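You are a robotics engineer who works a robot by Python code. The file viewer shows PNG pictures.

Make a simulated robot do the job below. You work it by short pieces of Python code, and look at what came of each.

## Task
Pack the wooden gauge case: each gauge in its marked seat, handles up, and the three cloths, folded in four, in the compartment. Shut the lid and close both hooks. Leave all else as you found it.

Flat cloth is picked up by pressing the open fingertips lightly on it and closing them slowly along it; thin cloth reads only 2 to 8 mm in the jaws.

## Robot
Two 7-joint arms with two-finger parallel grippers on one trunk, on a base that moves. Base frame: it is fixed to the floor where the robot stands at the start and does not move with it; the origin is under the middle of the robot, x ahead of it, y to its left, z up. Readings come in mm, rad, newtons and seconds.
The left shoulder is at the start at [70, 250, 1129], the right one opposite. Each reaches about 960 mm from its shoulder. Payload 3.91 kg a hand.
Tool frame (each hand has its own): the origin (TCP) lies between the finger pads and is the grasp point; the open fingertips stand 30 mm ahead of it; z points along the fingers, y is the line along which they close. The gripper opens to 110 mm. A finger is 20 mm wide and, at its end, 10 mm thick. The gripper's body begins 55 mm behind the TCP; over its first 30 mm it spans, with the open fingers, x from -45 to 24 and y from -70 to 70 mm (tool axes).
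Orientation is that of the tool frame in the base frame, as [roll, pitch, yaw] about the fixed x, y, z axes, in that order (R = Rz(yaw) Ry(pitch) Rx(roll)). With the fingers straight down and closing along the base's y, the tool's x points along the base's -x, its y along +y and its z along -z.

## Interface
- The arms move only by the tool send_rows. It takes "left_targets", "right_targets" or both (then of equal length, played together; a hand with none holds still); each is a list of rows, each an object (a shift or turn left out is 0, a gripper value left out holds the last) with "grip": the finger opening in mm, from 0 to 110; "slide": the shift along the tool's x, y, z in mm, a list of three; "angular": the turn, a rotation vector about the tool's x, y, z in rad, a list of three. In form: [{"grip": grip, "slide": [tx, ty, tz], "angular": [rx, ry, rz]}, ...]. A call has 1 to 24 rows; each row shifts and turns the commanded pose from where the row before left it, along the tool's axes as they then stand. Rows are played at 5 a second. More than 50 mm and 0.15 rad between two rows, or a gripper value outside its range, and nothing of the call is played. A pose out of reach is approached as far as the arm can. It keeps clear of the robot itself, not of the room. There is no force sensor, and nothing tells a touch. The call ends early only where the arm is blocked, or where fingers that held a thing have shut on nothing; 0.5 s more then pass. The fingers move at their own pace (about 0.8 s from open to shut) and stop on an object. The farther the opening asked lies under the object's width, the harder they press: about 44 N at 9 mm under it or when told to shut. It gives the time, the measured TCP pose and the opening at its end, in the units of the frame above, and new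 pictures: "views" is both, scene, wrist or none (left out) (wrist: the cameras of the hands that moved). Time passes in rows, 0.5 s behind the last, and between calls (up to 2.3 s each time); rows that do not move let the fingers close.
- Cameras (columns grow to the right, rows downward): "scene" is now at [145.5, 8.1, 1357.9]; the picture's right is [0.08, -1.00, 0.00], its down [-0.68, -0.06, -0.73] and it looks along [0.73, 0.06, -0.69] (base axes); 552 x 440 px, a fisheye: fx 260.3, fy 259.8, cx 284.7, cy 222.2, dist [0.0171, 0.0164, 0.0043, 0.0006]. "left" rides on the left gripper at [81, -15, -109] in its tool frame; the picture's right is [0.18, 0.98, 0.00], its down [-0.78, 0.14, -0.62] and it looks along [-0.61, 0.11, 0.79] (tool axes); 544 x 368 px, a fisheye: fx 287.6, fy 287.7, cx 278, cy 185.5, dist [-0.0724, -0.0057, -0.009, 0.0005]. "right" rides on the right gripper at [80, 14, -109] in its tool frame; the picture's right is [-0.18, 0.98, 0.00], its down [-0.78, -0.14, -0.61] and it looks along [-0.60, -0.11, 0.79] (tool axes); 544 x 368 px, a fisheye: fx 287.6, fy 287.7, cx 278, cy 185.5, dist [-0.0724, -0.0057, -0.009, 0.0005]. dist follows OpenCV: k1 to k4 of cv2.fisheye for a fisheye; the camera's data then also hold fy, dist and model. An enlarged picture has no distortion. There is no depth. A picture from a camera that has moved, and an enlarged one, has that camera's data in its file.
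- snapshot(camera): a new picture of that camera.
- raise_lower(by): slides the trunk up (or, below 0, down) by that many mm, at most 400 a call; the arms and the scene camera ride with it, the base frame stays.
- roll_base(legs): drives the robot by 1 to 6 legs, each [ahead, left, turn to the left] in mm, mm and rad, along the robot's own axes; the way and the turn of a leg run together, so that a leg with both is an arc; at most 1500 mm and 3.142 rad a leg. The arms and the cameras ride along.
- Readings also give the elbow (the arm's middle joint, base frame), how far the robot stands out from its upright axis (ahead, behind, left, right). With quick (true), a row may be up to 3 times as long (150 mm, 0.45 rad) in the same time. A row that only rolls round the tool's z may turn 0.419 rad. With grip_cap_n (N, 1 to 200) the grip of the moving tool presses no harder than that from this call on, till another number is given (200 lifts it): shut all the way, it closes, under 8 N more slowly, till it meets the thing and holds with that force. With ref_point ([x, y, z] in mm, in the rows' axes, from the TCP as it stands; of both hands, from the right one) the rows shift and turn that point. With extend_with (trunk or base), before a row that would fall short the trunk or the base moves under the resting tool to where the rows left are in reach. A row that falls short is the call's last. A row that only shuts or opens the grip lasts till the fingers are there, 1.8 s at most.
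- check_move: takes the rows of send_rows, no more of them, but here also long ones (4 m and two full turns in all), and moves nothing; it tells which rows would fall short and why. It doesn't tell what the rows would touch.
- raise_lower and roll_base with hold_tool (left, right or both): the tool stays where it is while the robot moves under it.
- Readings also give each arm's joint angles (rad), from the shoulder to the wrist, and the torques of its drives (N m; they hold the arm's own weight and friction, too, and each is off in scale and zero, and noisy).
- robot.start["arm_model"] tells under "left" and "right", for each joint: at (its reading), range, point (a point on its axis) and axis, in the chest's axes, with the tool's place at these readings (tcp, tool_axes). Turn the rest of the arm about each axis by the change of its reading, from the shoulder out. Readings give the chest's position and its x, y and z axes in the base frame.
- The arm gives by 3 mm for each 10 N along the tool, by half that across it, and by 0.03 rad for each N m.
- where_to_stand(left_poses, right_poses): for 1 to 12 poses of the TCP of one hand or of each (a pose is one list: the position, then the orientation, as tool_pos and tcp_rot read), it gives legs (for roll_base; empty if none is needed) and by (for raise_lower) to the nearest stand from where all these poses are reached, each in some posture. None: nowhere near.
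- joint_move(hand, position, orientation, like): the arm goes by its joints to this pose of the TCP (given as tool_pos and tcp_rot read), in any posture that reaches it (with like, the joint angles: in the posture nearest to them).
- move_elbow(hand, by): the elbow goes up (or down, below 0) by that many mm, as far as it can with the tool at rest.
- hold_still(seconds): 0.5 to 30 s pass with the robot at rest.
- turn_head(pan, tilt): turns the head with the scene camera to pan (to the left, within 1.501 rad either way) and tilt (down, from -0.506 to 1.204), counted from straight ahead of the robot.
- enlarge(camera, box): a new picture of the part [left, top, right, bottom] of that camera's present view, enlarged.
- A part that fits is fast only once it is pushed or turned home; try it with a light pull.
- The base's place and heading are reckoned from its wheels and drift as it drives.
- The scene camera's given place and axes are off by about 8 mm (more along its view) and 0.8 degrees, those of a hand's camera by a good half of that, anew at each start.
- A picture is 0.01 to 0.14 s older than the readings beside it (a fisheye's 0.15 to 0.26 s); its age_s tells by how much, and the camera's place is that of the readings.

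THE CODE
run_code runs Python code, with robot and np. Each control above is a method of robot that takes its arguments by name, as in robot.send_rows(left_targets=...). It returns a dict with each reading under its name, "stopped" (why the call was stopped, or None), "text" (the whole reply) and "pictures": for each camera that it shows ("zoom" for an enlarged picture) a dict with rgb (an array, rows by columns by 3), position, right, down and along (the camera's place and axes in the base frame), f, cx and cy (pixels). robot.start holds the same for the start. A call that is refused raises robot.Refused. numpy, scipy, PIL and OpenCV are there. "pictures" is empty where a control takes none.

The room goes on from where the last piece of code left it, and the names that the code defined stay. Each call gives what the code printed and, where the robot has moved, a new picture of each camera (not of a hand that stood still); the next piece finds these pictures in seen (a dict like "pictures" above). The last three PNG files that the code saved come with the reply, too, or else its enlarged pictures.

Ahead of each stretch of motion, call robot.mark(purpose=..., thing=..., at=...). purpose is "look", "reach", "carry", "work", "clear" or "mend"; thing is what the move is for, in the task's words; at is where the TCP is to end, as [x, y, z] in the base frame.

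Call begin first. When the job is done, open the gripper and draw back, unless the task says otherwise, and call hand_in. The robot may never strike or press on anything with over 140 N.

Request:
begin()

```text
The code runs in /workdir/runs/start0.
t: 0.0
left_tool_pos: [599.5, 349.4, 1021.4]
left_tcp_rot: [-3.135, 0.002, 3.141]
left_opening: 110.0
left_joint angles: [1.682, 0.991, -1.503, 1.693, 1.653, -1.714, 0.71]
left_joint torques: [15.92, -2.09, 9.02, -0.1, -0.1, -0.06, 0.08]
left_elbow: [304.0, 574.0, 1157.1]
right_tool_pos: [554.0, -204.7, 1115.5]
right_tcp_rot: [-3.14, -0.003, -3.138]
right_opening: 110.0
right_joint angles: [2.028, 0.756, -1.705, 1.789, -1.21, 1.679, -2.115]
right_joint torques: [19.88, -5.72, 8.72, -4.29, 0.09, 0.16, -0.1]
right_elbow: [344.9, -510.0, 1261.1]
trunk travel left (down, up): [-564.0, 376.0]
robot x, y, heading: [0.2, 2.3, 0.001]
stands out: [660.0, 290.0, 650.0, 590.0]
chest position: [4.3, 0.5, 1128.8]
chest axes: [[1.0, 0.0, -0.0039], [0.0, 1.0, -0.0004], [0.0039, 0.0004, 1.0]]
head pan, tilt: [0.082, 0.75]
at 0 s; pictures: scene, right, left
```

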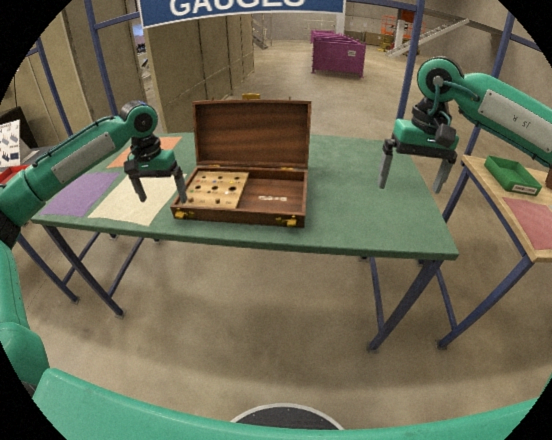

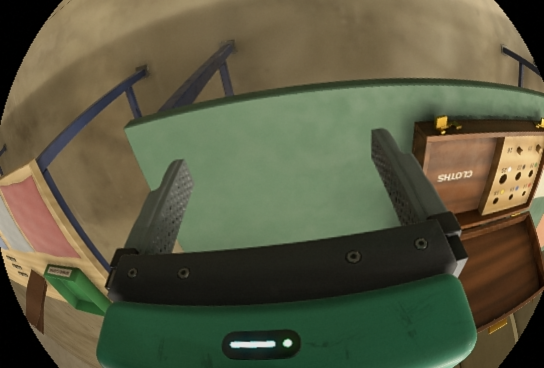

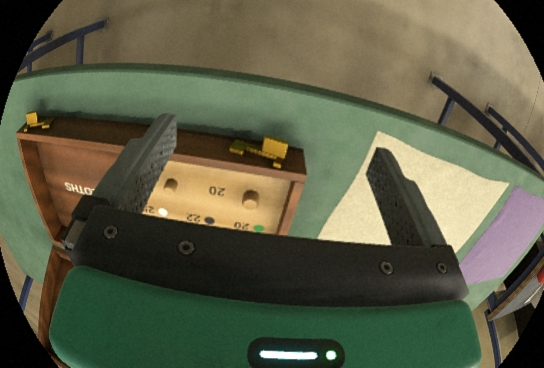

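```python
import json
print({k:(v if k not in('pictures','text') else None) for k,v in robot.start.items()})
print({k:{a:b for a,b in v.items() if a!='rgb'} for k,v in robot.start['pictures'].items()})
from PIL import Image
def save(p,name):
    Image.fromarray(p['rgb']).save(name)
r=robot.enlarge(camera='scene',box=[160,80,330,240]); save(r['pictures']['zoom'],'a.png')
print({a:b for a,b in r['pictures']['zoom'].items() if a!='rgb'}, r['pictures']['zoom']['rgb'].shape)
r=robot.enlarge(camera='scene',box=[0,90,200,250]); save(r['pictures']['zoom'],'b.png')
r=robot.enlarge(camera='scene',box=[420,130,552,270]); save(r['pictures']['zoom'],'c.png')
```

```text
{'stopped': None, 'text': None, 't': 0.0, 'left_tool_pos': [599.5, 349.4, 1021.4], 'left_tcp_rot': [-3.135, 0.002, 3.141], 'left_opening': 110.0, 'left_joint angles': [1.682, 0.991, -1.503, 1.693, 1.653, -1.714, 0.71], 'left_joint torques': [15.92, -2.09, 9.02, -0.1, -0.1, -0.06, 0.08], 'left_elbow': [304.0, 574.0, 1157.1], 'right_tool_pos': [554.0, -204.7, 1115.5], 'right_tcp_rot': [-3.14, -0.003, -3.138], 'right_opening': 110.0, 'right_joint angles': [2.028, 0.756, -1.705, 1.789, -1.21, 1.679, -2.115], 'right_joint torques': [19.88, -5.72, 8.72, -4.29, 0.09, 0.16, -0.1], 'right_elbow': [344.9, -510.0, 1261.1], 'trunk travel left (down, up)': [-564.0, 376.0], 'robot x, y, heading': [0.2, 2.3, 0.001], 'stands out': [660.0, 290.0, 650.0, 590.0], 'chest position': [4.3, 0.5, 1128.8], 'chest axes': [[1.0, 0.0, -0.0039], [0.0, 1.0, -0.0004], [0.0039, 0.0004, 1.0]], 'head pan, tilt': [0.082, 0.75], 'pictures': None, 'arm_model': {'left': {'at': [1.68162, 0.99065, -1.50255, 1.69332, 1.6523, -1.71409, 0.71035], 'range': [[-1.15192, 2.96706], [-0.40143, 2.56563], [-2.56563, 2.56563], [0.03491, 2.51327], [-2.86234, 2.86234],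 [-2.00713, 2.00713], [-3.00197, 3.00197]], 'point': [[65.6, 173.9, 0.7], [65.6, 249.5, 0.7], [130.9, 349.9, 8.3], [299.8, 573.1, 29.2], [401.3, 512.0, 49.1], [589.6, 349.7, 87.9], [590.1, 349.4, 32.9]], 'axis': [[0.0, -1.0, -0.0004], [-0.1146, -0.0004, 0.9934], [-0.5446, -0.8363, -0.0632], [0.1709, -0.0369, -0.9846], [-0.7484, 0.6451, -0.1541], [-0.6527, -0.7576, -0.0022], [-0.0102, 0.0058, 0.9999]], 'slides': [False, False, False, False, False, False, False], 'tcp': [591.5, 348.6, -102.1], 'tool_axes': [[-0.9999, 0.0008, -0.0102], [0.0009, 1.0, -0.0058], [0.0102, -0.0058, -0.9999]]}, 'right': {'at': [2.02807, 0.75555, -1.70431, 1.78826, -1.20882, 1.67953, -2.11482], 'range': [[-1.15192, 2.96706], [-0.40143, 2.56563], [-2.56563, 2.56563], [0.03491, 2.51327], [-2.86234, 2.86234], [-2.00713, 2.00713], [-3.00197, 3.00197]], 'point': [[65.6, -174.9, 0.5], [65.6, -250.5, 0.5], [143.8, -332.8, 39.3], [339.7, -510.4, 133.6], [415.8, -419.8, 153.7], [544.5, -205.3, 181.2], [544.8, -205.4, 126.2]], 'axis': [[0.0, -1.0, -0.0004], [0.445, 0.0004, -0.8955], [0.6518, -0.6859, 0.3236], [-0.3593, 0.0965, 0.9282], [0.5115, 0.8523, 0.1094], [-0.8572, 0.515, -0.0038], [0.0037, -0.0012, -1.0]], 'slides': [False, False, False, False, False, False, False], 'tcp': [545.3, -205.6, -8.8], 'tool_axes': [[-1.0, -0.003, -0.0037], [-0.003, 1.0, -0.0012], [0.0037, -0.0012, -1.0]]}}}
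{'scene': {'position': array([ 145.5,    8.1, 1357.9]), 'right': array([ 8.270e-02, -9.966e-01,  1.000e-04]), 'down': array([-0.6828, -0.0567, -0.7284]), 'along': array([ 0.7259,  0.0602, -0.6852]), 'f': 260.3, 'cx': 284.7, 'cy': 222.2, 'fy': 259.8, 'dist': array([0.0171, 0.0164, 0.0043, 0.0006]), 'model': 'fisheye', 'age_s': 0.222}, 'right': {'position': array([ 473.9, -190. , 1224.9]), 'right': array([ 0.1753,  0.9845, -0.0016]), 'down': array([ 0.7786, -0.1377,  0.6122]), 'along': array([ 0.6024, -0.1085, -0.7908]), 'f': 287.6, 'cx': 278.0, 'cy': 185.5, 'fy': 287.7, 'dist': array([-0.0724, -0.0057, -0.009 ,  0.0005]), 'model': 'fisheye', 'age_s': 0.174}, 'left': {'position': array([ 519. ,  335.9, 1129.7]), 'right': array([-0.1773,  0.9841, -0.0058]), 'down': array([0.7745, 0.1431, 0.6163]), 'along': array([ 0.6073,  0.1048, -0.7875]), 'f': 287.6, 'cx': 278.0, 'cy': 185.5, 'fy': 287.7, 'dist': array([-0.0724, -0.0057, -0.009 ,  0.0005]), 'model': 'fisheye', 'age_s': 0.233}}
{'position': array([ 145.5,    8.1, 1357.9]), 'right': array([ 8.270e-02, -9.966e-01,  1.000e-04]), 'down': array([-0.6828, -0.0567, -0.7284]), 'along': array([ 0.7259,  0.0602, -0.6852]), 'f': 717.6, 'cx': 412.3, 'cy': 484.8, 'age_s': 0.222} (552, 552, 3)
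at 0 s; pictures: a.png, b.png, c.png
```

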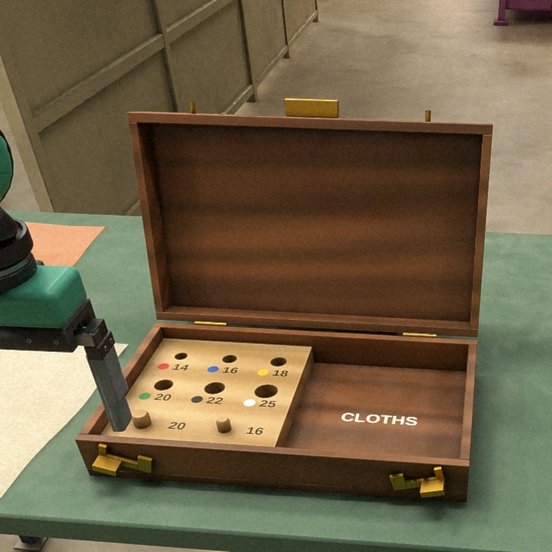

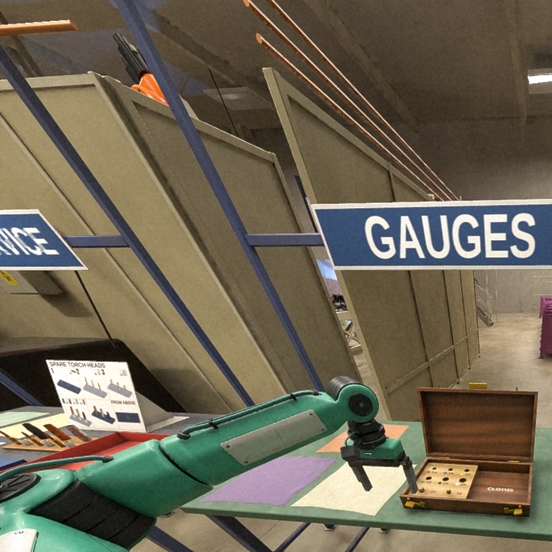

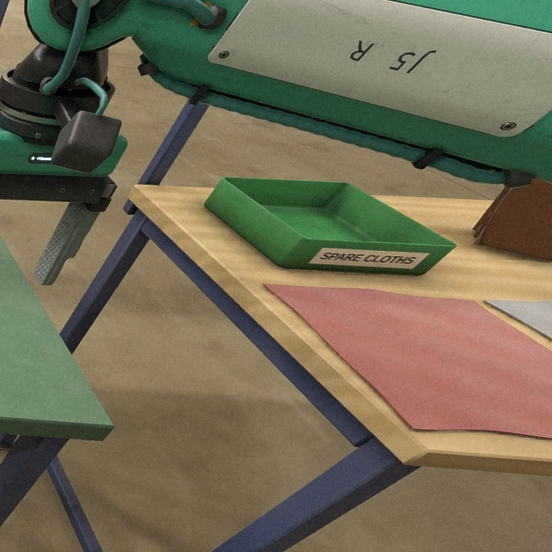

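```python
robot.mark(purpose='look',thing='gauges',at=[599.5,349.4,1021.4])
r=robot.turn_head(pan=1.0,tilt=0.55); PL=r['pictures']['scene']; save(PL,'a.png')
r=robot.enlarge(camera='scene',box=[130,100,430,330]); save(r['pictures']['zoom'],'b.png')
```

```text
at 2 s; pictures: scene, a.png, b.png
```

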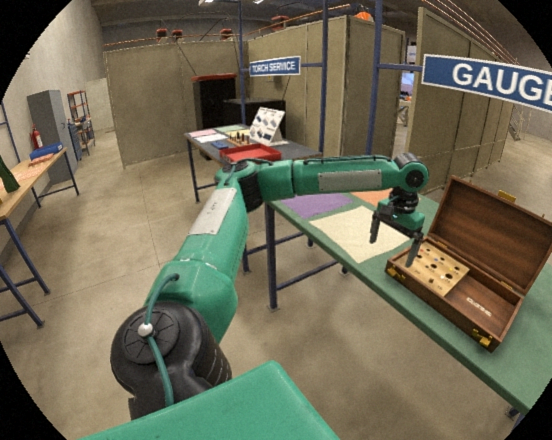

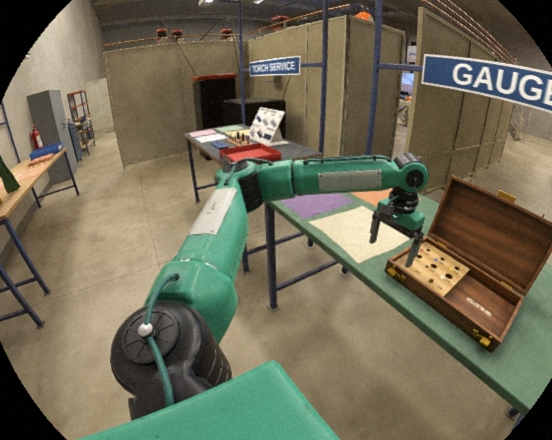

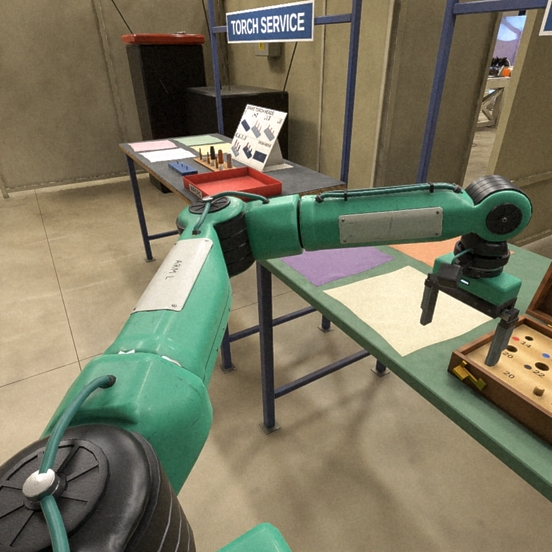

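```python
r=robot.enlarge(camera='scene',box=[180,95,310,175]); save(r['pictures']['zoom'],'a.png')
r=robot.enlarge(camera='scene',box=[0,125,90,225]); save(r['pictures']['zoom'],'b.png')
r=robot.enlarge(camera='scene',box=[260,150,440,280]); save(r['pictures']['zoom'],'c.png'); ZL=r['pictures']['zoom']
```

```text
at 2 s; pictures: a.png, b.png, c.png
```

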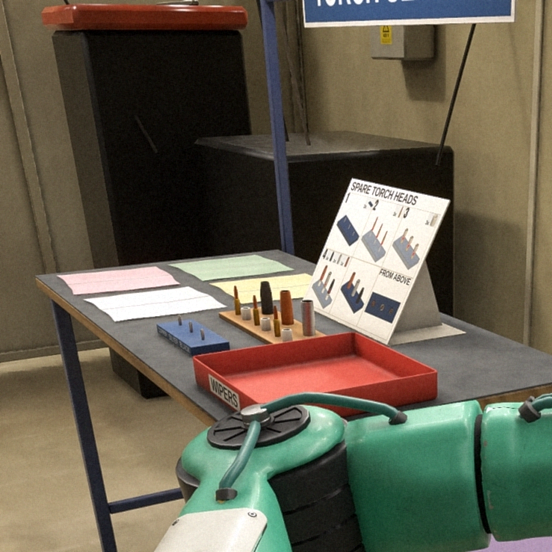

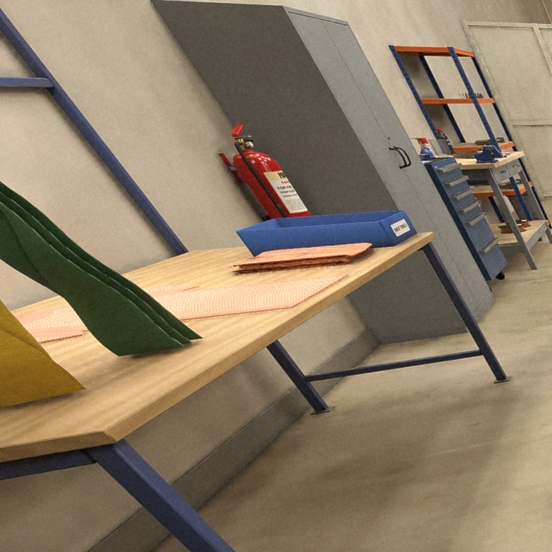

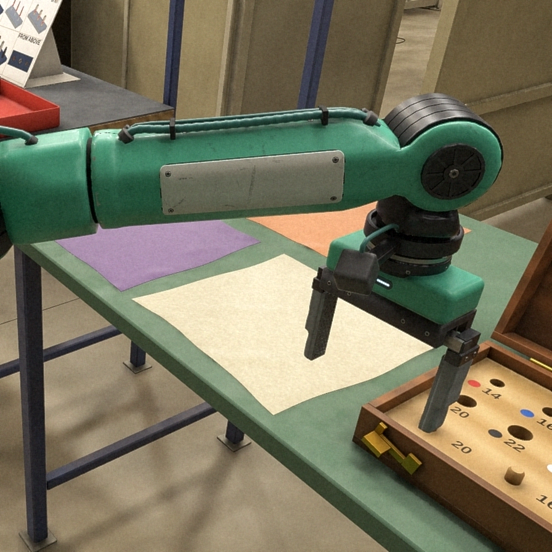

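```python
r=robot.turn_head(pan=-0.8,tilt=0.55); PR=r['pictures']['scene']
r=robot.enlarge(camera='scene',box=[60,120,260,300]); save(r['pictures']['zoom'],'a.png')
r=robot.enlarge(camera='scene',box=[230,100,470,300]); save(r['pictures']['zoom'],'b.png')
```

```text
at 4 s; pictures: scene, a.png, b.png
```

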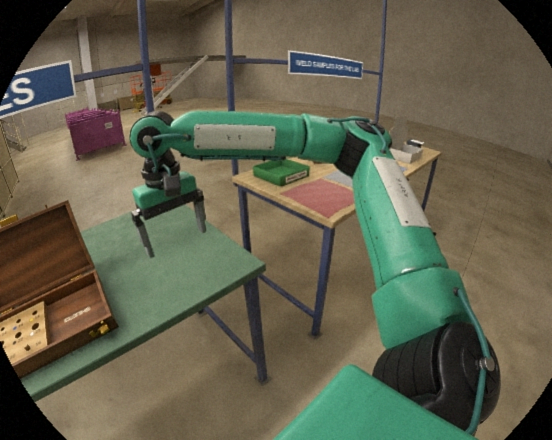

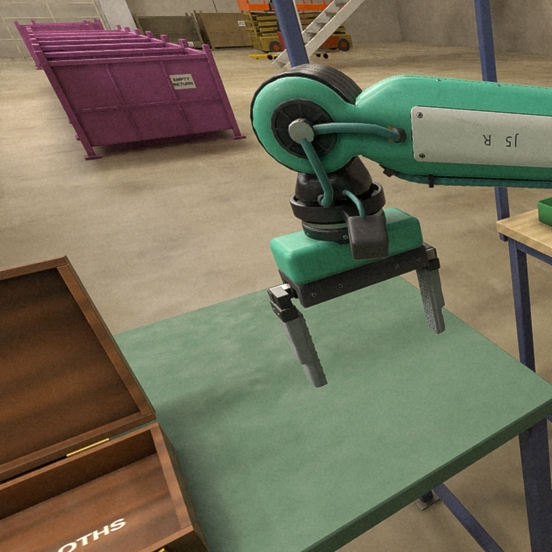

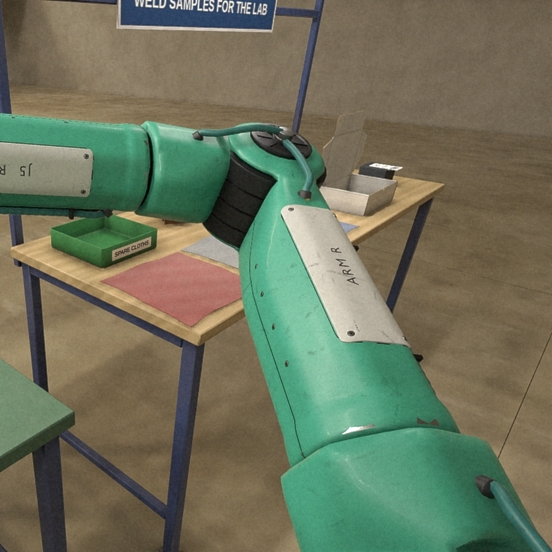

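```python
import cv2
from scipy.spatial.transform import Rotation as Rot
np.set_printoptions(precision=3,suppress=True,linewidth=150)
def ray(p,u,v):
    x=(u-p['cx'])/p['f']; y=(v-p['cy'])/p.get('fy',p['f'])
    if p.get('model')=='fisheye':
        td=np.hypot(x,y); k=p['dist']; t=td
        for _ in range(20):
            t-= (t*(1+k[0]*t**2+k[1]*t**4+k[2]*t**6+k[3]*t**8)-td)/(1+3*k[0]*t**2+5*k[1]*t**4+7*k[2]*t**6+9*k[3]*t**8)
        d=np.array([np.sin(t)*x/max(td,1e-9),np.sin(t)*y/max(td,1e-9),np.cos(t)])
    else: d=np.array([x,y,1.])
    d=d[0]*np.array(p['right'])+d[1]*np.array(p['down'])+d[2]*np.array(p['along'])
    return d/np.linalg.norm(d)
def proj(p,X):
    X=np.asarray(X,float)-p['position']
    x=X@np.array(p['right']); y=X@np.array(p['down']); z=X@np.array(p['along'])
    if p.get('model')=='fisheye':
        rr=np.hypot(x,y); t=np.arctan2(rr,z); k=p['dist']
        td=t*(1+k[0]*t**2+k[1]*t**4+k[2]*t**6+k[3]*t**8)
        return np.stack([p['cx']+p['f']*td*x/rr,p['cy']+p['fy']*td*y/rr],-1)
    return np.stack([p['cx']+p['f']*x/z,p['cy']+p['f']*y/z],-1)
def onz(p,u,v,z):
    d=ray(p,u,v); o=np.array(p['position']); return o+d*(z-o[2])/d[2]
def tri(*obs):
    A=np.zeros((3,3)); b=np.zeros(3)
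    for p,u,v in obs:
        d=ray(p,u,v); M=np.eye(3)-np.outer(d,d); A+=M; b+=M@p['position']
    X=np.linalg.solve(A,b)
    res=[np.linalg.norm(np.cross(X-p['position'],ray(p,u,v))) for p,u,v in obs]
    return X,np.round(res,1)
def ortho(p,z,x0,x1,y0,y1,s=1.0,grid=50,name=None):
    # top view: up=+x, left=+y
    xs=np.arange(x1,x0,-1/s); ys=np.arange(y1,y0,-1/s)
    X,Y=np.meshgrid(xs,ys,indexing='ij'); P=np.stack([X,Y,np.full_like(X,z)],-1)
    uv=proj(p,P).astype(np.float32)
    im=cv2.remap(np.ascontiguousarray(p['rgb']),uv[...,0],uv[...,1],cv2.INTER_CUBIC)
    if grid:
        im2=im.copy()
        for x in np.arange(np.ceil(x0/grid)*grid,x1,grid):
            r=int(round((x1-x)*s)); cv2.line(im2,(0,r),(im.shape[1],r),(0,255,255),1)
        for y in np.arange(np.ceil(y0/grid)*grid,y1,grid):
            c=int(round((y1-y)*s)); cv2.line(im2,(c,0),(c,im.shape[0]),(0,255,255),1)
        im=cv2.addWeighted(im,0.7,im2,0.3,0)
        for x in np.arange(np.ceil(x0/grid)*grid,x1,grid):
            cv2.putText(im,str(int(x)),(1,int(round((x1-x)*s))-2),0,0.35,(255,255,0),1)
        for y in np.arange(np.ceil(y0/grid)*grid,y1,grid):
            cv2.putText(im,str(int(y)),(int(round((y1-y)*s))+1,10),0,0.35,(255,255,0),1)
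    if name: Image.fromarray(im).save(name)
    return im
S0=robot.start['pictures']['scene'];L0=robot.start['pictures']['left'];R0=robot.start['pictures']['right']
print('table corner FR',tri((S0,458,254),(R0,125,127),(PR,266,266)))
print('cream corner',tri((S0,149,226),(L0,379,131),(PL,358,263)))
print('cream corner2',tri((S0,88,217),(L0,509,183),(PL,309,222)))
print('case FL top',tri((S0,171,208),(L0,308,177)))
print('case FR top',tri((S0,306,214),(L0,17,133),(R0,427,137)))
```

```text
table corner FR (array([ 605.436, -477.402,  829.507]), array([3.7, 1.9, 2.9]))
cream corner (array([641.325, 477.47 , 839.754]), array([2.6, 0.7, 2.5]))
cream corner2 (array([655.686, 761.573, 847.642]), array([2.9, 4.2, 2.2]))
case FL top (array([692.446, 401.06 , 877.771]), array([3.3, 3.3]))
case FR top (array([668.04 ,  -9.721, 902.729]), array([5. , 2.6, 3.7]))
at 4 s; pictures: none, as the robot has not moved
```

```python
ortho(S0,835,500,1500,-600,1200,0.5,100,'a.png')
ortho(PL,835,500,1500,-600,1400,0.5,100,'b.png');
```

```text
at 4 s; pictures: a.png, b.png
```

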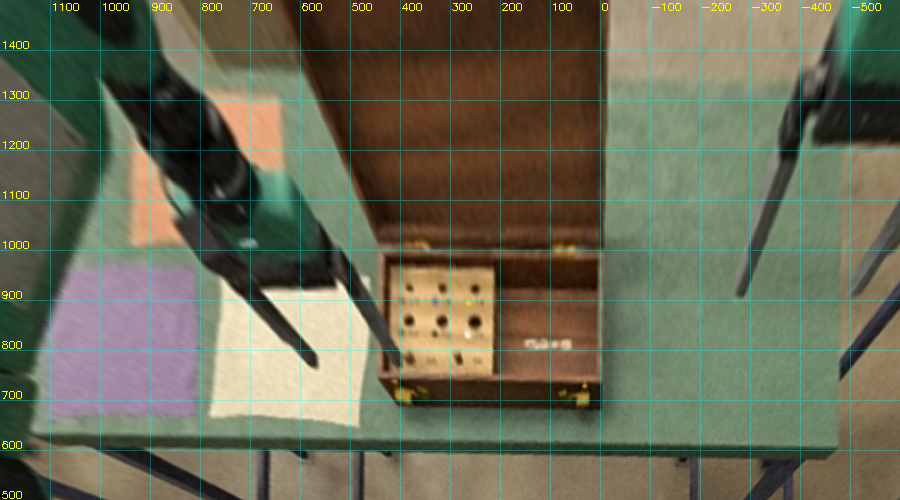

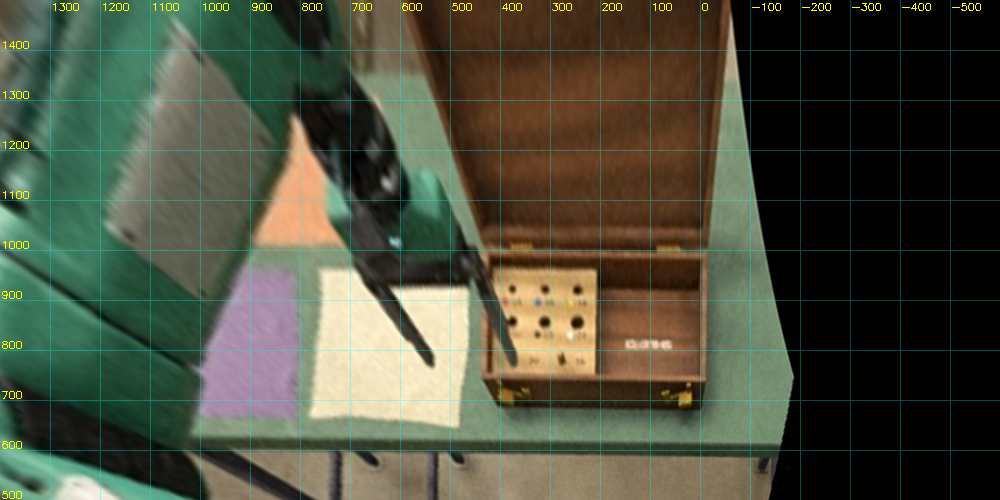

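```python
r=robot.enlarge(camera='right',box=[400,100,544,368]); save(r['pictures']['zoom'],'a.png')
r=robot.enlarge(camera='left',box=[400,150,544,368]); save(r['pictures']['zoom'],'b.png')
r=robot.enlarge(camera='scene',box=[370,115,460,185]); save(r['pictures']['zoom'],'c.png')
```

```text
at 4 s; pictures: a.png, b.png, c.png
```

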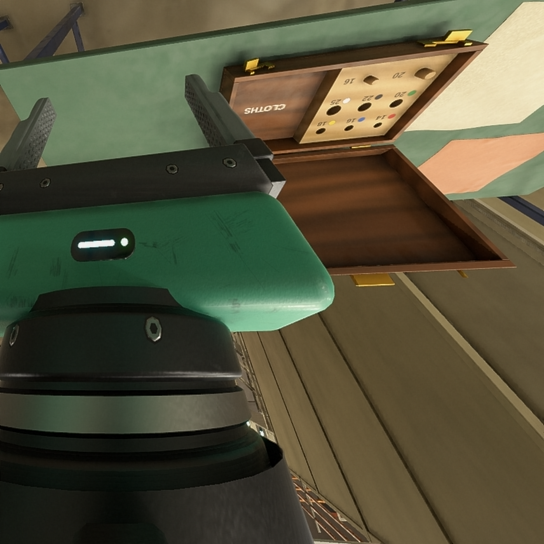

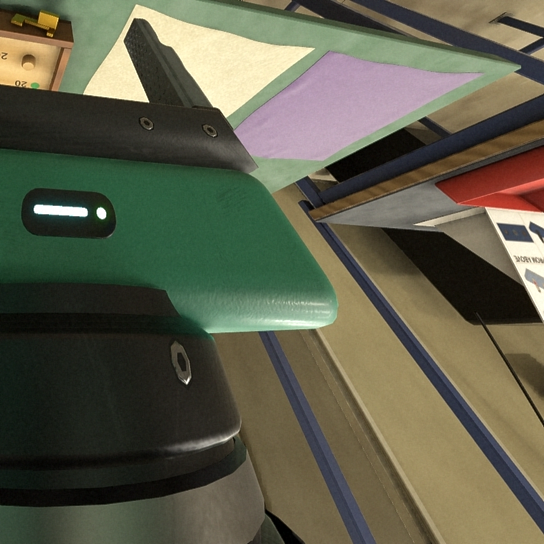

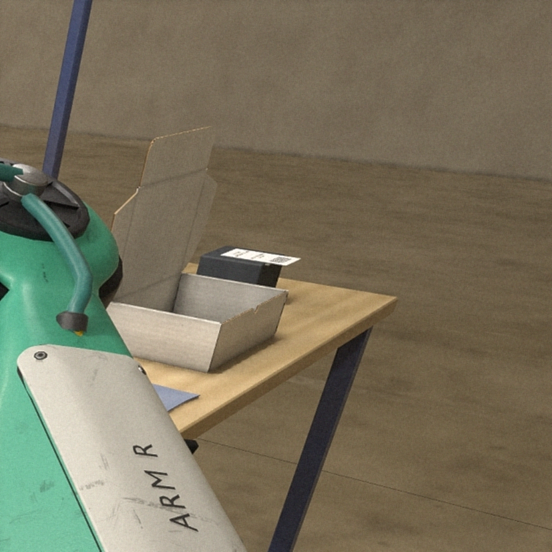

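```python
r=robot.turn_head(pan=-1.5,tilt=0.45); PR2=r['pictures']['scene']
r=robot.enlarge(camera='scene',box=[90,110,290,280]); save(r['pictures']['zoom'],'a.png')
r=robot.enlarge(camera='scene',box=[330,100,540,300]); save(r['pictures']['zoom'],'b.png')
```

```text
at 5 s; pictures: scene, a.png, b.png
```

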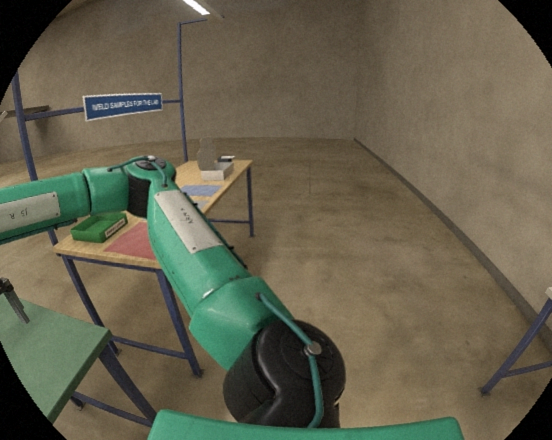

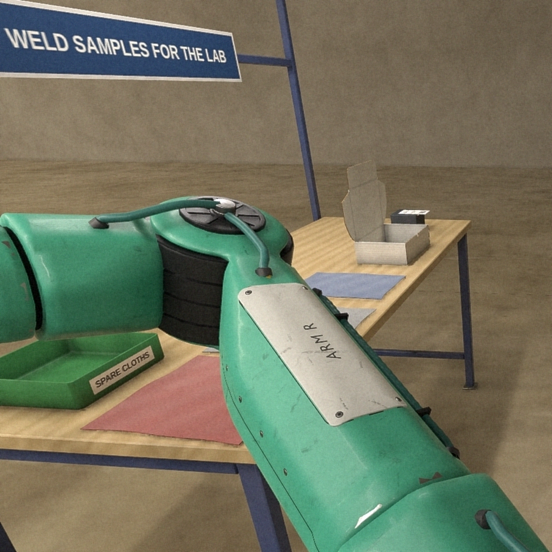

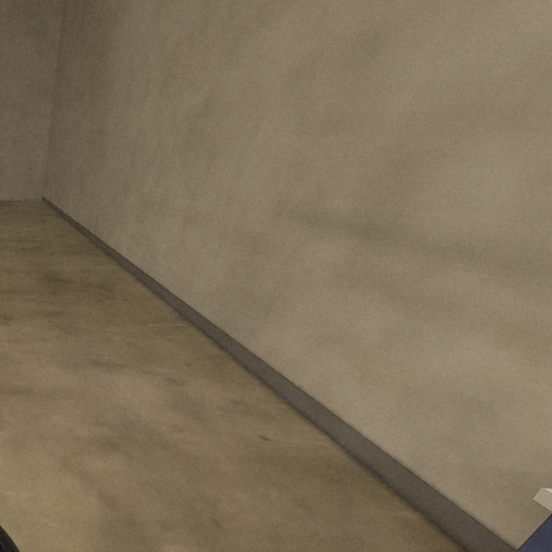

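```python
def zoom(cam,box,name=None):
    p=robot.enlarge(camera=cam,box=[int(b) for b in box])['pictures']['zoom']
    if name: save(p,name)
    return p
def zat(cam,p,X,half,name=None):
    u,v=proj(p,X); H,W=p['rgb'].shape[:2]
    u=min(max(u,half),W-half); v=min(max(v,half),H-half)
    return zoom(cam,[u-half,v-half,u+half,v+half],name)
ZR1=zoom('right',[400,100,544,368]); ZR2=zoom('right',[420,110,544,230],'a.png')
ZL1=zoom('left',[140,110,320,250],'b.png')
SZ=dict(position=S0['position'],right=S0['right'],down=S0['down'],along=S0['along'],f=717.6,cx=412.3,cy=484.8)
for nm,a,b in [('lid TL',(129,112),(514,267)),('peg20 top',(142,415),(427,72)),('peg16 top',(224,422),(373,80)),('h14',(181,356),(384,122)),('h25',(266,391),(335,110)),('case FL',(76,439),(487,43)),('case FR',(469,466),(222,70)),('tab',(312,107),(374,280))]:
    print(nm,tri((SZ,*a),(ZR1,*b)))
```

```text
lid TL (array([ 989.186,  396.692, 1112.247]), array([1.3, 1.3]))
peg20 top (array([733.897, 349.088, 881.759]), array([1., 1.]))
peg16 top (array([733.841, 259.763, 880.396]), array([0.9, 0.9]))
h14 (array([854.216, 345.81 , 880.457]), array([0.6, 0.6]))
h25 (array([806.323, 232.442, 871.491]), array([1.7, 1.7]))
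case FL (array([687.845, 402.091, 884.193]), array([0.3, 0.3]))
case FR (array([677.593, -11.424, 872.982]), array([11.9, 11.9]))
tab (array([1005.701,  191.487, 1117.782]), array([1.5, 1.5]))
at 5 s; pictures: a.png, b.png
```

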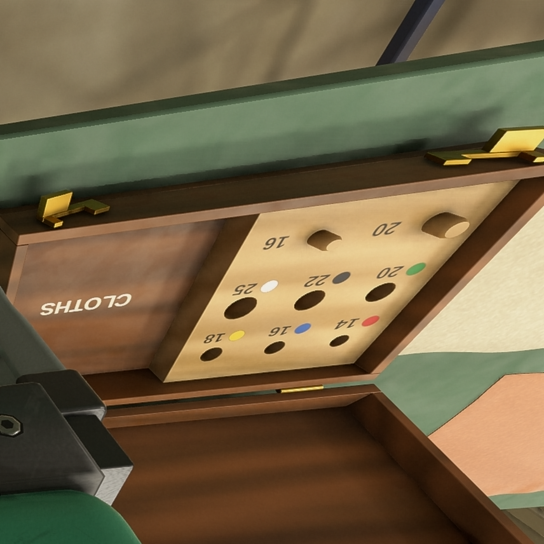

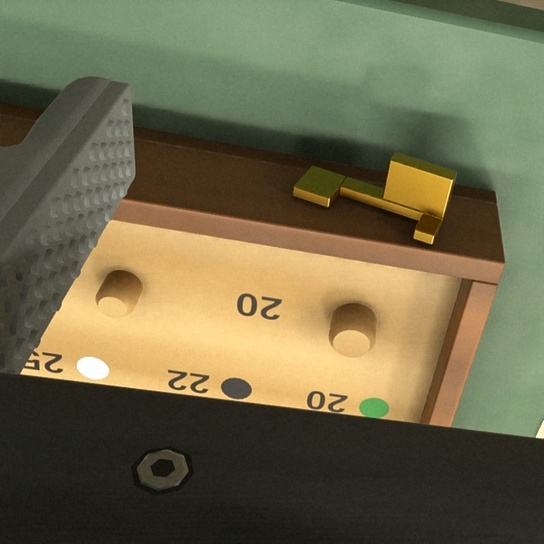

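```python
ST={k:v for k,v in robot.start.items() if k not in('pictures','arm_model')}
PIC={}
def upd(r):
    for k,v in r.items():
        if k!='pictures': ST[k]=v
    for k,v in r.get('pictures',{}).items(): PIC[k]=v
    if r.get('stopped'): print('STOPPED:',r['stopped'])
    return r
def pose(h):
    return np.array(ST[h+'_tool_pos'],float),Rot.from_euler('xyz',ST[h+'_tcp_rot'])
def show(*hs):
    for h in hs or ('left','right'):
        print(h,ST[h+'_tool_pos'],ST[h+'_tcp_rot'],'open',ST[h+'_opening'],'elbow',ST[h+'_elbow'],'q',ST[h+'_joint angles'])
RD=Rot.from_matrix(np.diag([-1.,1,-1]))
def ori(yaw=0,pitch=0,roll=0):
    # fingers down; pitch>0: fingers lean forward (hand's heading); roll>0: fingers lean to left; yaw about z
    return Rot.from_euler('z',yaw)*Rot.from_euler('y',-pitch)*Rot.from_euler('x',roll)*RD
robot.mark(purpose='look',thing='gauges',at=[804,-205,1265])
upd(robot.raise_lower(by=150))
upd(robot.turn_head(pan=0.2,tilt=0.8))
r=upd(robot.roll_base(legs=[[250,0,0]])); print(r['text'])
```

```text
t: 12.0
left_tool_pos: [846.0, 349.9, 1173.0]
left_tcp_rot: [-3.135, 0.003, 3.141]
left_opening: 110.0
left_joint angles: [1.679, 0.993, -1.497, 1.696, 1.653, -1.716, 0.712]
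left_joint torques: [15.57, -2.86, 8.33, -0.37, -0.28, 0.0, -0.08]
left_elbow: [552.1, 573.8, 1306.0]
right_tool_pos: [800.3, -204.8, 1267.4]
right_tcp_rot: [-3.14, -0.003, -3.138]
right_opening: 110.0
right_joint angles: [2.028, 0.757, -1.702, 1.792, -1.208, 1.682, -2.112]
right_joint torques: [19.15, -6.87, 8.27, -4.71, -0.05, 0.11, -0.14]
right_elbow: [593.0, -510.1, 1411.9]
trunk travel left (down, up): [-714.0, 226.0]
robot x, y, heading: [250.0, 1.1, 0.006]
stands out: [650.0, 290.0, 650.0, 590.0]
chest position: [252.1, 0.6, 1279.0]
chest axes: [[1.0, 0.0002, -0.0025], [-0.0002, 1.0, -0.0004], [0.0025, 0.0004, 1.0]]
head pan, tilt: [0.201, 0.799]
at 12 s; pictures: scene, right, left
```

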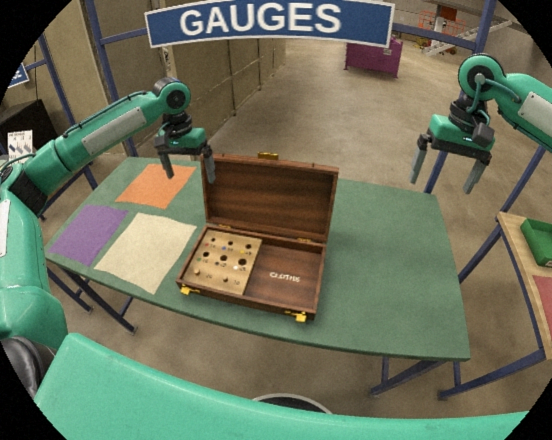

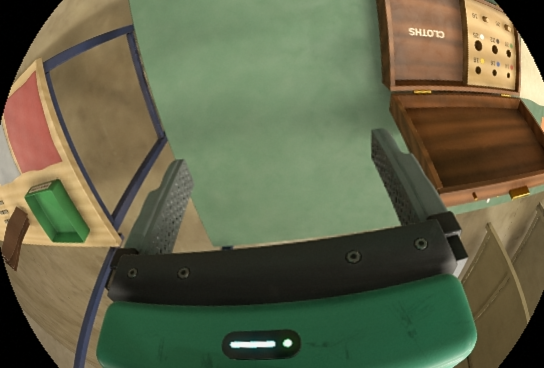

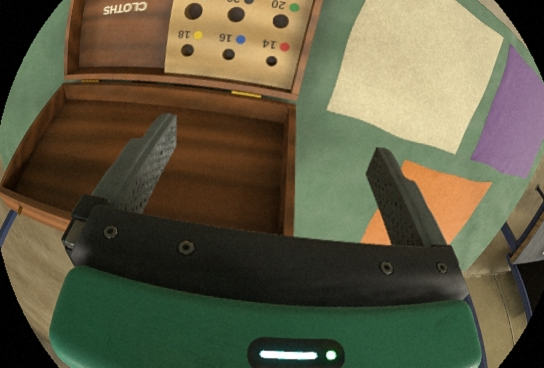

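```python
S1=seen['scene'];L1=seen['left'];R1=seen['right']
Z=zoom('right',[450,170,540,230],'a.png')
ZS1=zoom('scene',[170,140,350,330],'b.png')
ZL1b=zoom('left',[150,0,310,110],'c.png')
ZR1b=zoom('right',[370,0,540,130])
```

```text
at 12 s; pictures: a.png, b.png, c.png
```

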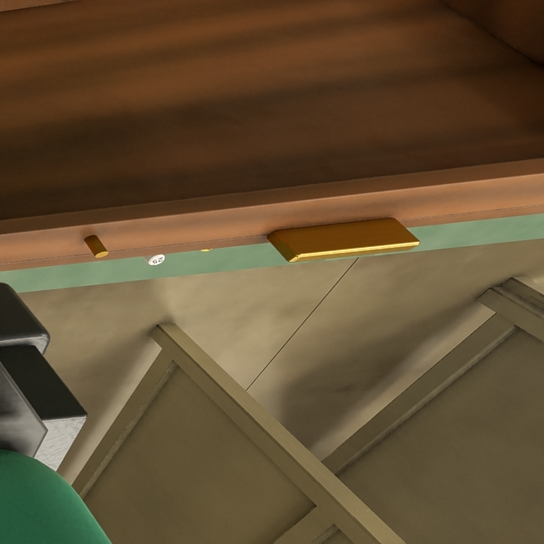

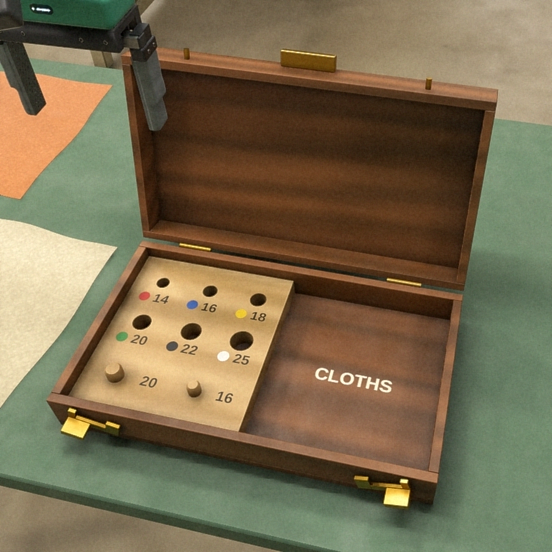

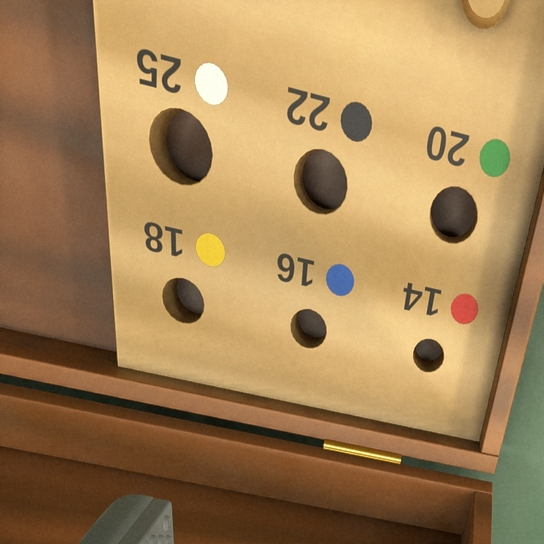

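```python
for z in (880,900,920): print(onz(Z,156,259,z),onz(Z,206,249,z))
print('sign BL',tri((S0,143,27),(S1,150,47)),'sign BR',tri((S0,346,14),(S1,389,46)))
print('tab',tri((Z,345,241),(ZS1,308,60)),tri((Z,100,254),(ZS1,429,80)))
for nm,a,b,c in [('h14',(181,356),(163,283),(428,355)),('h16',(229,359),(210,291),(308,328)),('h18',(278,362),(258,300),(183,300)),('h20',(163,385),(142,322),(453,214)),('h22',(214,388),(191,331),(320,181)),('h25',(266,391),(241,341),(181,146))]:
    print(nm,tri((SZ,*a),(ZS1,*b),(ZL1b,*c)))
for x in (1100,1200,1300):
    print(x,robot.where_to_stand(left_poses=[[x,300,900,np.pi,0,np.pi]])['text'])
```

```text
[1266.47   358.594  880.   ] [1260.23   404.831  880.   ]
[1244.474  336.497  900.   ] [1238.486  380.872  900.   ]
[1222.478  314.399  920.   ] [1216.741  356.912  920.   ]
sign BL (array([1308.661,  742.716, 1413.042]), array([2.5, 2.5])) sign BR (array([1361.869, -144.171, 1409.654]), array([0.3, 0.3]))
tab (array([1008.928,  193.348, 1114.519]), array([2.2, 2.2])) (array([ 991.717,   60.765, 1117.997]), array([2.6, 2.6]))
h14 (array([856.691, 344.464, 879.879]), array([2.5, 1.6, 3.8]))
h16 (array([853.973, 283.635, 882.082]), array([3.9, 1.7, 4.8]))
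h18 (array([851.313, 223.186, 883.774]), array([4.6, 1.8, 5.7]))
h20 (array([795.208, 345.26 , 880.998]), array([2.6, 1.3, 2.7]))
h22 (array([793.005, 284.54 , 883.001]), array([3.4, 1.7, 3.7]))
h25 (array([790.626, 224.193, 884.689]), array([3.6, 1.9, 4.3]))
1100 legs: [[225.0, 0.0, 0.0]]
by: 0.0
1200 legs: [[300.0, 0.0, 0.0]]
by: 0.0
1300 legs: [[375.0, 0.0, 0.0]]
by: -100.0
at 12 s; pictures: scene
```

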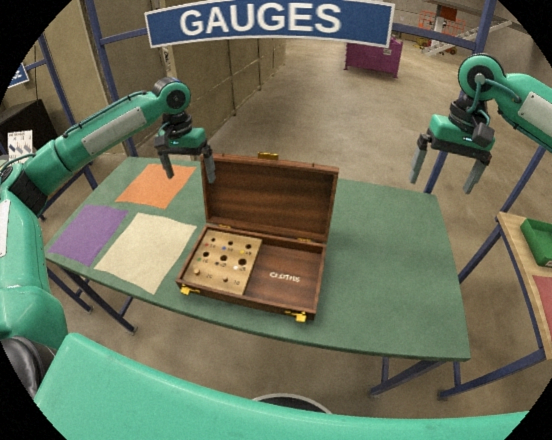

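```python
Za=zoom('scene',[220,360,360,440],'a.png')
Zb=zoom('right',[400,0,544,100],'b.png')
Zc=zoom('left',[0,0,150,100],'c.png')
for z in (200,300,400): print(z,onz(S1,290,394,z),onz(S0,288,404,z))
print(onz(S1,469,357,835),onz(S1,200,320,835),onz(S1,46,254,835))
```

```text
200 [540.332  23.987 200.   ] [291.331   6.615 200.   ]
300 [528.72   23.543 300.   ] [278.737   6.743 300.   ]
400 [517.108  23.099 400.   ] [266.142   6.872 400.   ]
[ 604.751 -471.19   835.   ] [604.56  302.425 835.   ] [ 641.112 1092.389  835.   ]
at 12 s; pictures: a.png, b.png, c.png
```

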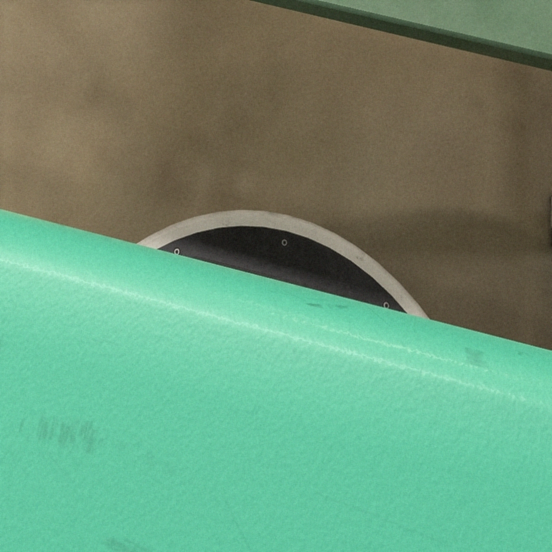

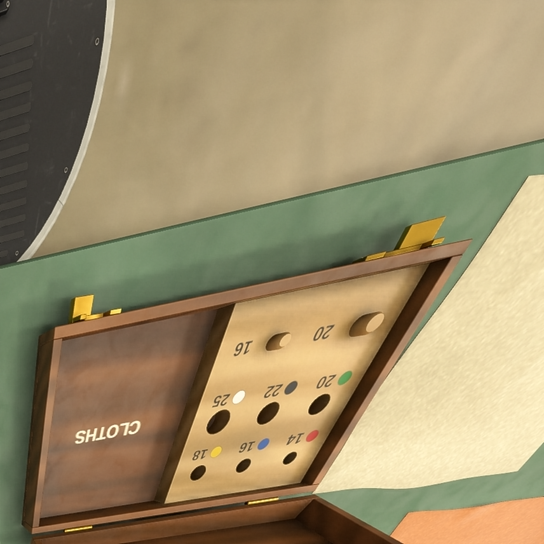

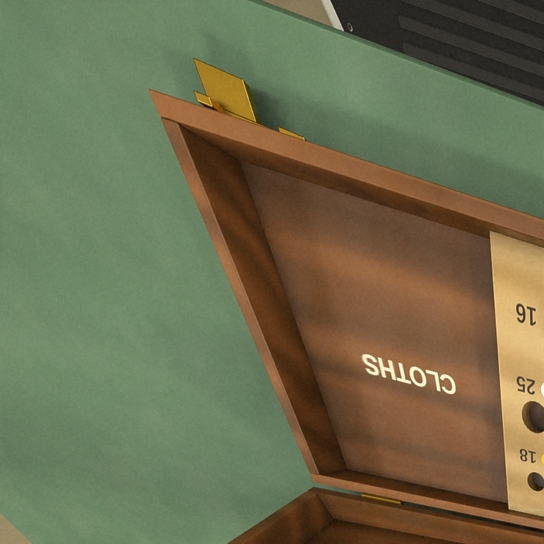

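```python
Zb=zoom('right',[150,0,544,20],'a.png')
Zc=zoom('left',[0,0,330,20],'b.png')
print({k:v for k,v in Zb.items() if k!='rgb'})
```

```text
{'position': array([ 720.2, -190.2, 1376.7]), 'right': array([ 0.175,  0.985, -0.002]), 'down': array([ 0.778, -0.137,  0.613]), 'along': array([ 0.604, -0.109, -0.79 ]), 'f': 196.8, 'cx': 121.8, 'cy': 421.8, 'age_s': 0.19}
at 12 s; pictures: a.png, b.png
```

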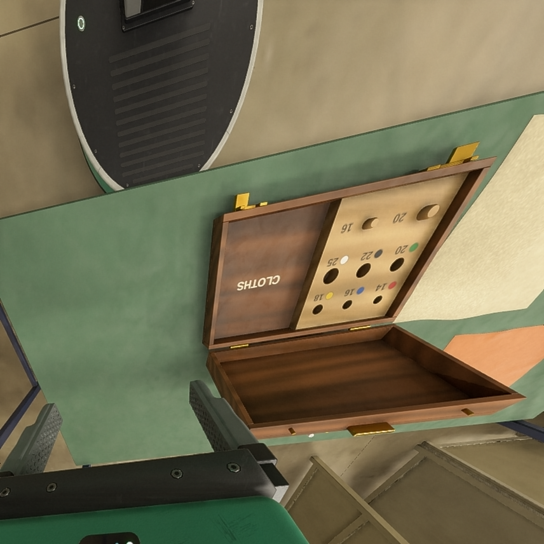

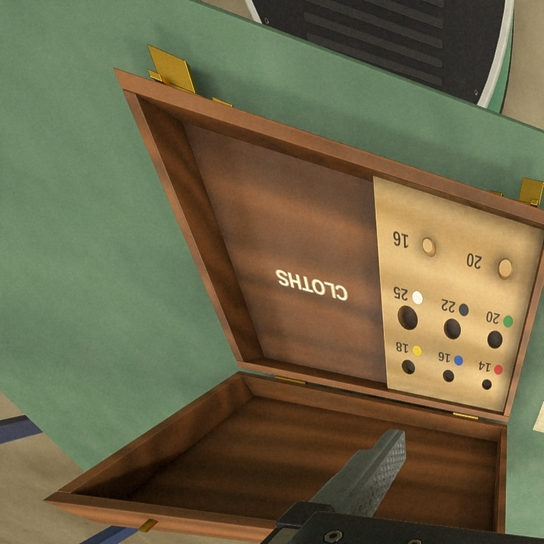

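```python
for z in (200,250,300,350): print(z,onz(Zb,124,30,z),onz(Zb,194,8,z),onz(Zb,60,40,z),onz(Zb,262,20,z))
Zb2=zoom('right',[0,0,544,10],'a.png')
print({k:v for k,v in Zb2.items() if k!='rgb'})
```

```text
200 [168.292 -88.111 200.   ] [172.631 115.25  200.   ] [ 149.142 -280.985  200.   ] [224.87  311.848 200.   ]
250 [191.744 -92.448 250.   ] [195.898 102.27  250.   ] [ 173.407 -277.128  250.   ] [245.918 290.515 250.   ]
300 [215.195 -96.786 300.   ] [219.165  89.291 300.   ] [ 197.672 -273.27   300.   ] [266.965 269.182 300.   ]
350 [ 238.647 -101.124  350.   ] [242.432  76.312 350.   ] [ 221.938 -269.413  350.   ] [288.013 247.849 350.   ]
{'position': array([ 720.2, -190.2, 1376.7]), 'right': array([ 0.175,  0.985, -0.002]), 'down': array([ 0.778, -0.137,  0.613]), 'along': array([ 0.604, -0.109, -0.79 ]), 'f': 126.8, 'cx': 271.8, 'cy': 271.8, 'age_s': 0.19}
at 12 s; pictures: a.png
```

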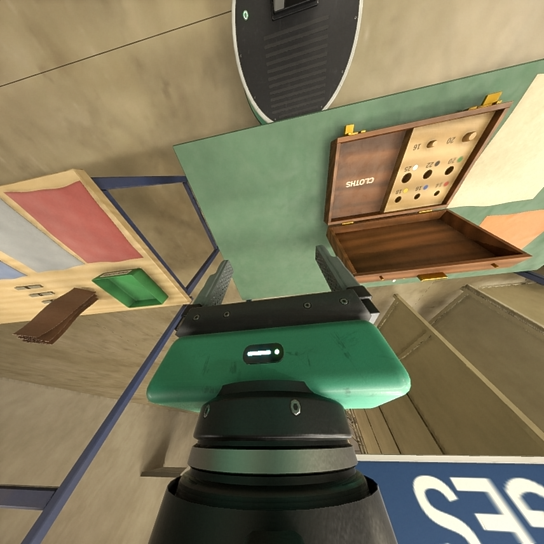

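```python
robot.mark(purpose='reach',thing='gauges',at=[1046,600,1173])
r=upd(robot.roll_base(legs=[[200,250,0]])); print(r['text'])
```

```text
t: 14.7
left_tool_pos: [1052.5, 600.3, 1171.6]
left_tcp_rot: [-3.135, 0.002, 3.138]
left_opening: 110.0
left_joint angles: [1.679, 0.991, -1.499, 1.695, 1.653, -1.716, 0.71]
left_joint torques: [16.33, -2.03, 8.72, 0.22, -0.17, -0.01, 0.08]
left_elbow: [758.3, 824.9, 1306.1]
right_tool_pos: [1004.9, 45.9, 1266.1]
right_tcp_rot: [-3.14, -0.005, 3.141]
right_opening: 110.0
right_joint angles: [2.028, 0.757, -1.702, 1.789, -1.208, 1.682, -2.114]
right_joint torques: [20.33, -5.89, 8.91, -4.55, 0.11, 0.21, -0.1]
right_elbow: [795.0, -259.1, 1411.2]
trunk travel left (down, up): [-714.0, 226.0]
robot x, y, heading: [451.8, 253.1, -0.002]
stands out: [660.0, 290.0, 650.0, 590.0]
chest position: [456.7, 253.0, 1279.3]
chest axes: [[1.0, -0.0031, -0.0039], [0.0031, 1.0, -0.0003], [0.0039, 0.0003, 1.0]]
head pan, tilt: [0.201, 0.799]
at 15 s; pictures: scene, right, left
```

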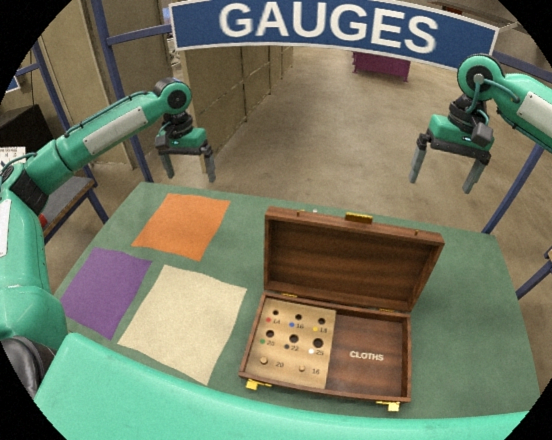

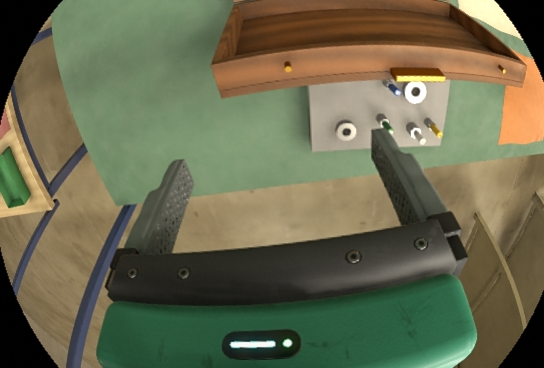

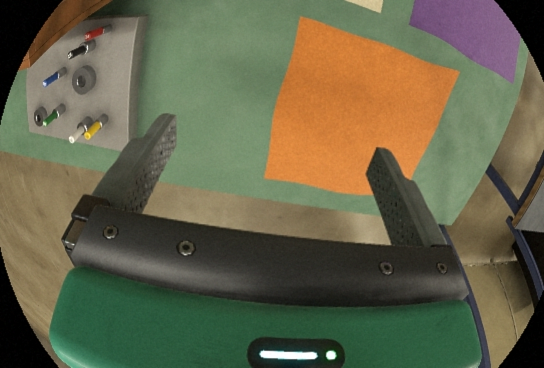

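```python
S2=seen['scene'];L2=seen['left'];R2=seen['right']
ZL2=zoom('left',[25,15,135,150],'a.png')
ZR2=zoom('right',[305,60,455,160],'b.png')
ZS2=zoom('scene',[230,195,450,415],'c.png')
ZS2b=zoom('scene',[240,295,350,405])
```

```text
at 15 s; pictures: a.png, b.png, c.png
```

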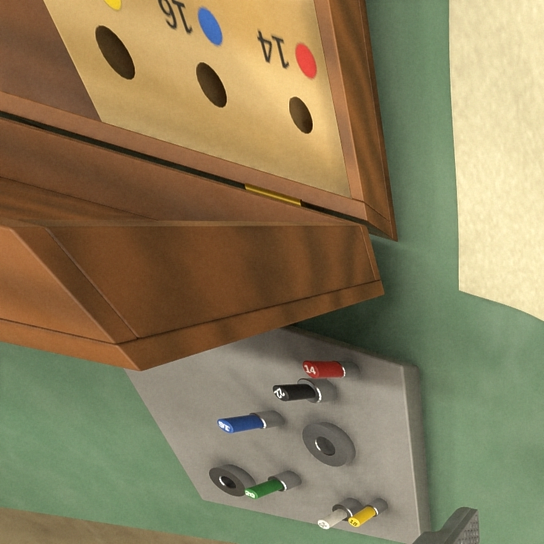

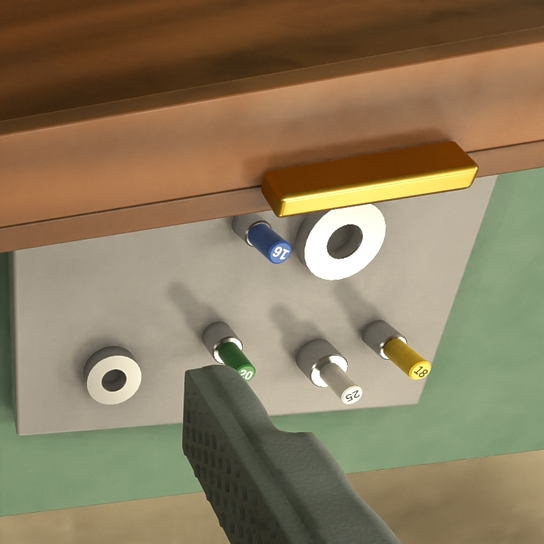

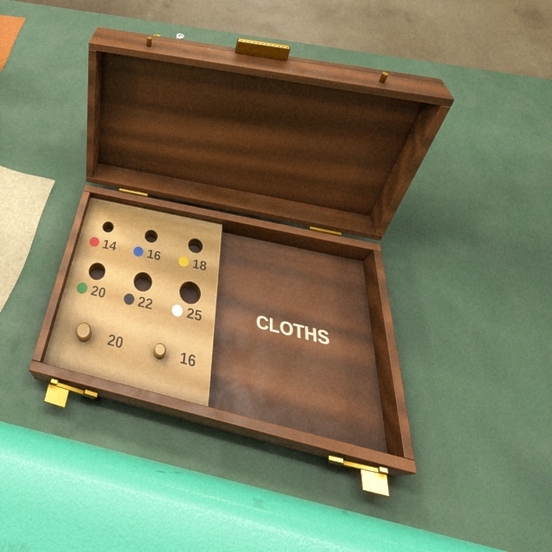

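```python
ZL2a=zoom('left',[62,22,118,98],'a.png')
ZL2b=zoom('left',[30,66,110,146],'b.png')
ZR2a=zoom('right',[376,78,446,148],'c.png')
for nm,a,b in [('16',(223,427),(280,254)),('20',(250,494),(246,374)),('25',(324,525),(351,396)),('18',(355,522),(420,371)),('r20',(326,446),(343,241)),('r16',(229,483),(114,380)),('plate BL',(416,548),(418,404)),('plate BR',(203,498),(18,434))]:
    print(nm,tri((ZL2,*a),(ZR2,*b)))
```

```text
16 (array([1086.151,  225.784,  961.796]), array([2.9, 2.9]))
20 (array([1158.946,  213.21 ,  961.438]), array([1.5, 1.5]))
25 (array([1189.483,  281.107,  957.147]), array([0.9, 0.9]))
18 (array([1179.496,  320.988,  955.323]), array([1.4, 1.4]))
r20 (array([1104.854,  283.054,  911.139]), array([3., 3.]))
r16 (array([1173.146,  141.712,  916.806]), array([1.5, 1.5]))
plate BL (array([1242.848,  360.072,  900.703]), array([1., 1.]))
plate BR (array([1212.333,   73.228,  902.311]), array([1.9, 1.9]))
at 15 s; pictures: a.png, b.png, c.png
```

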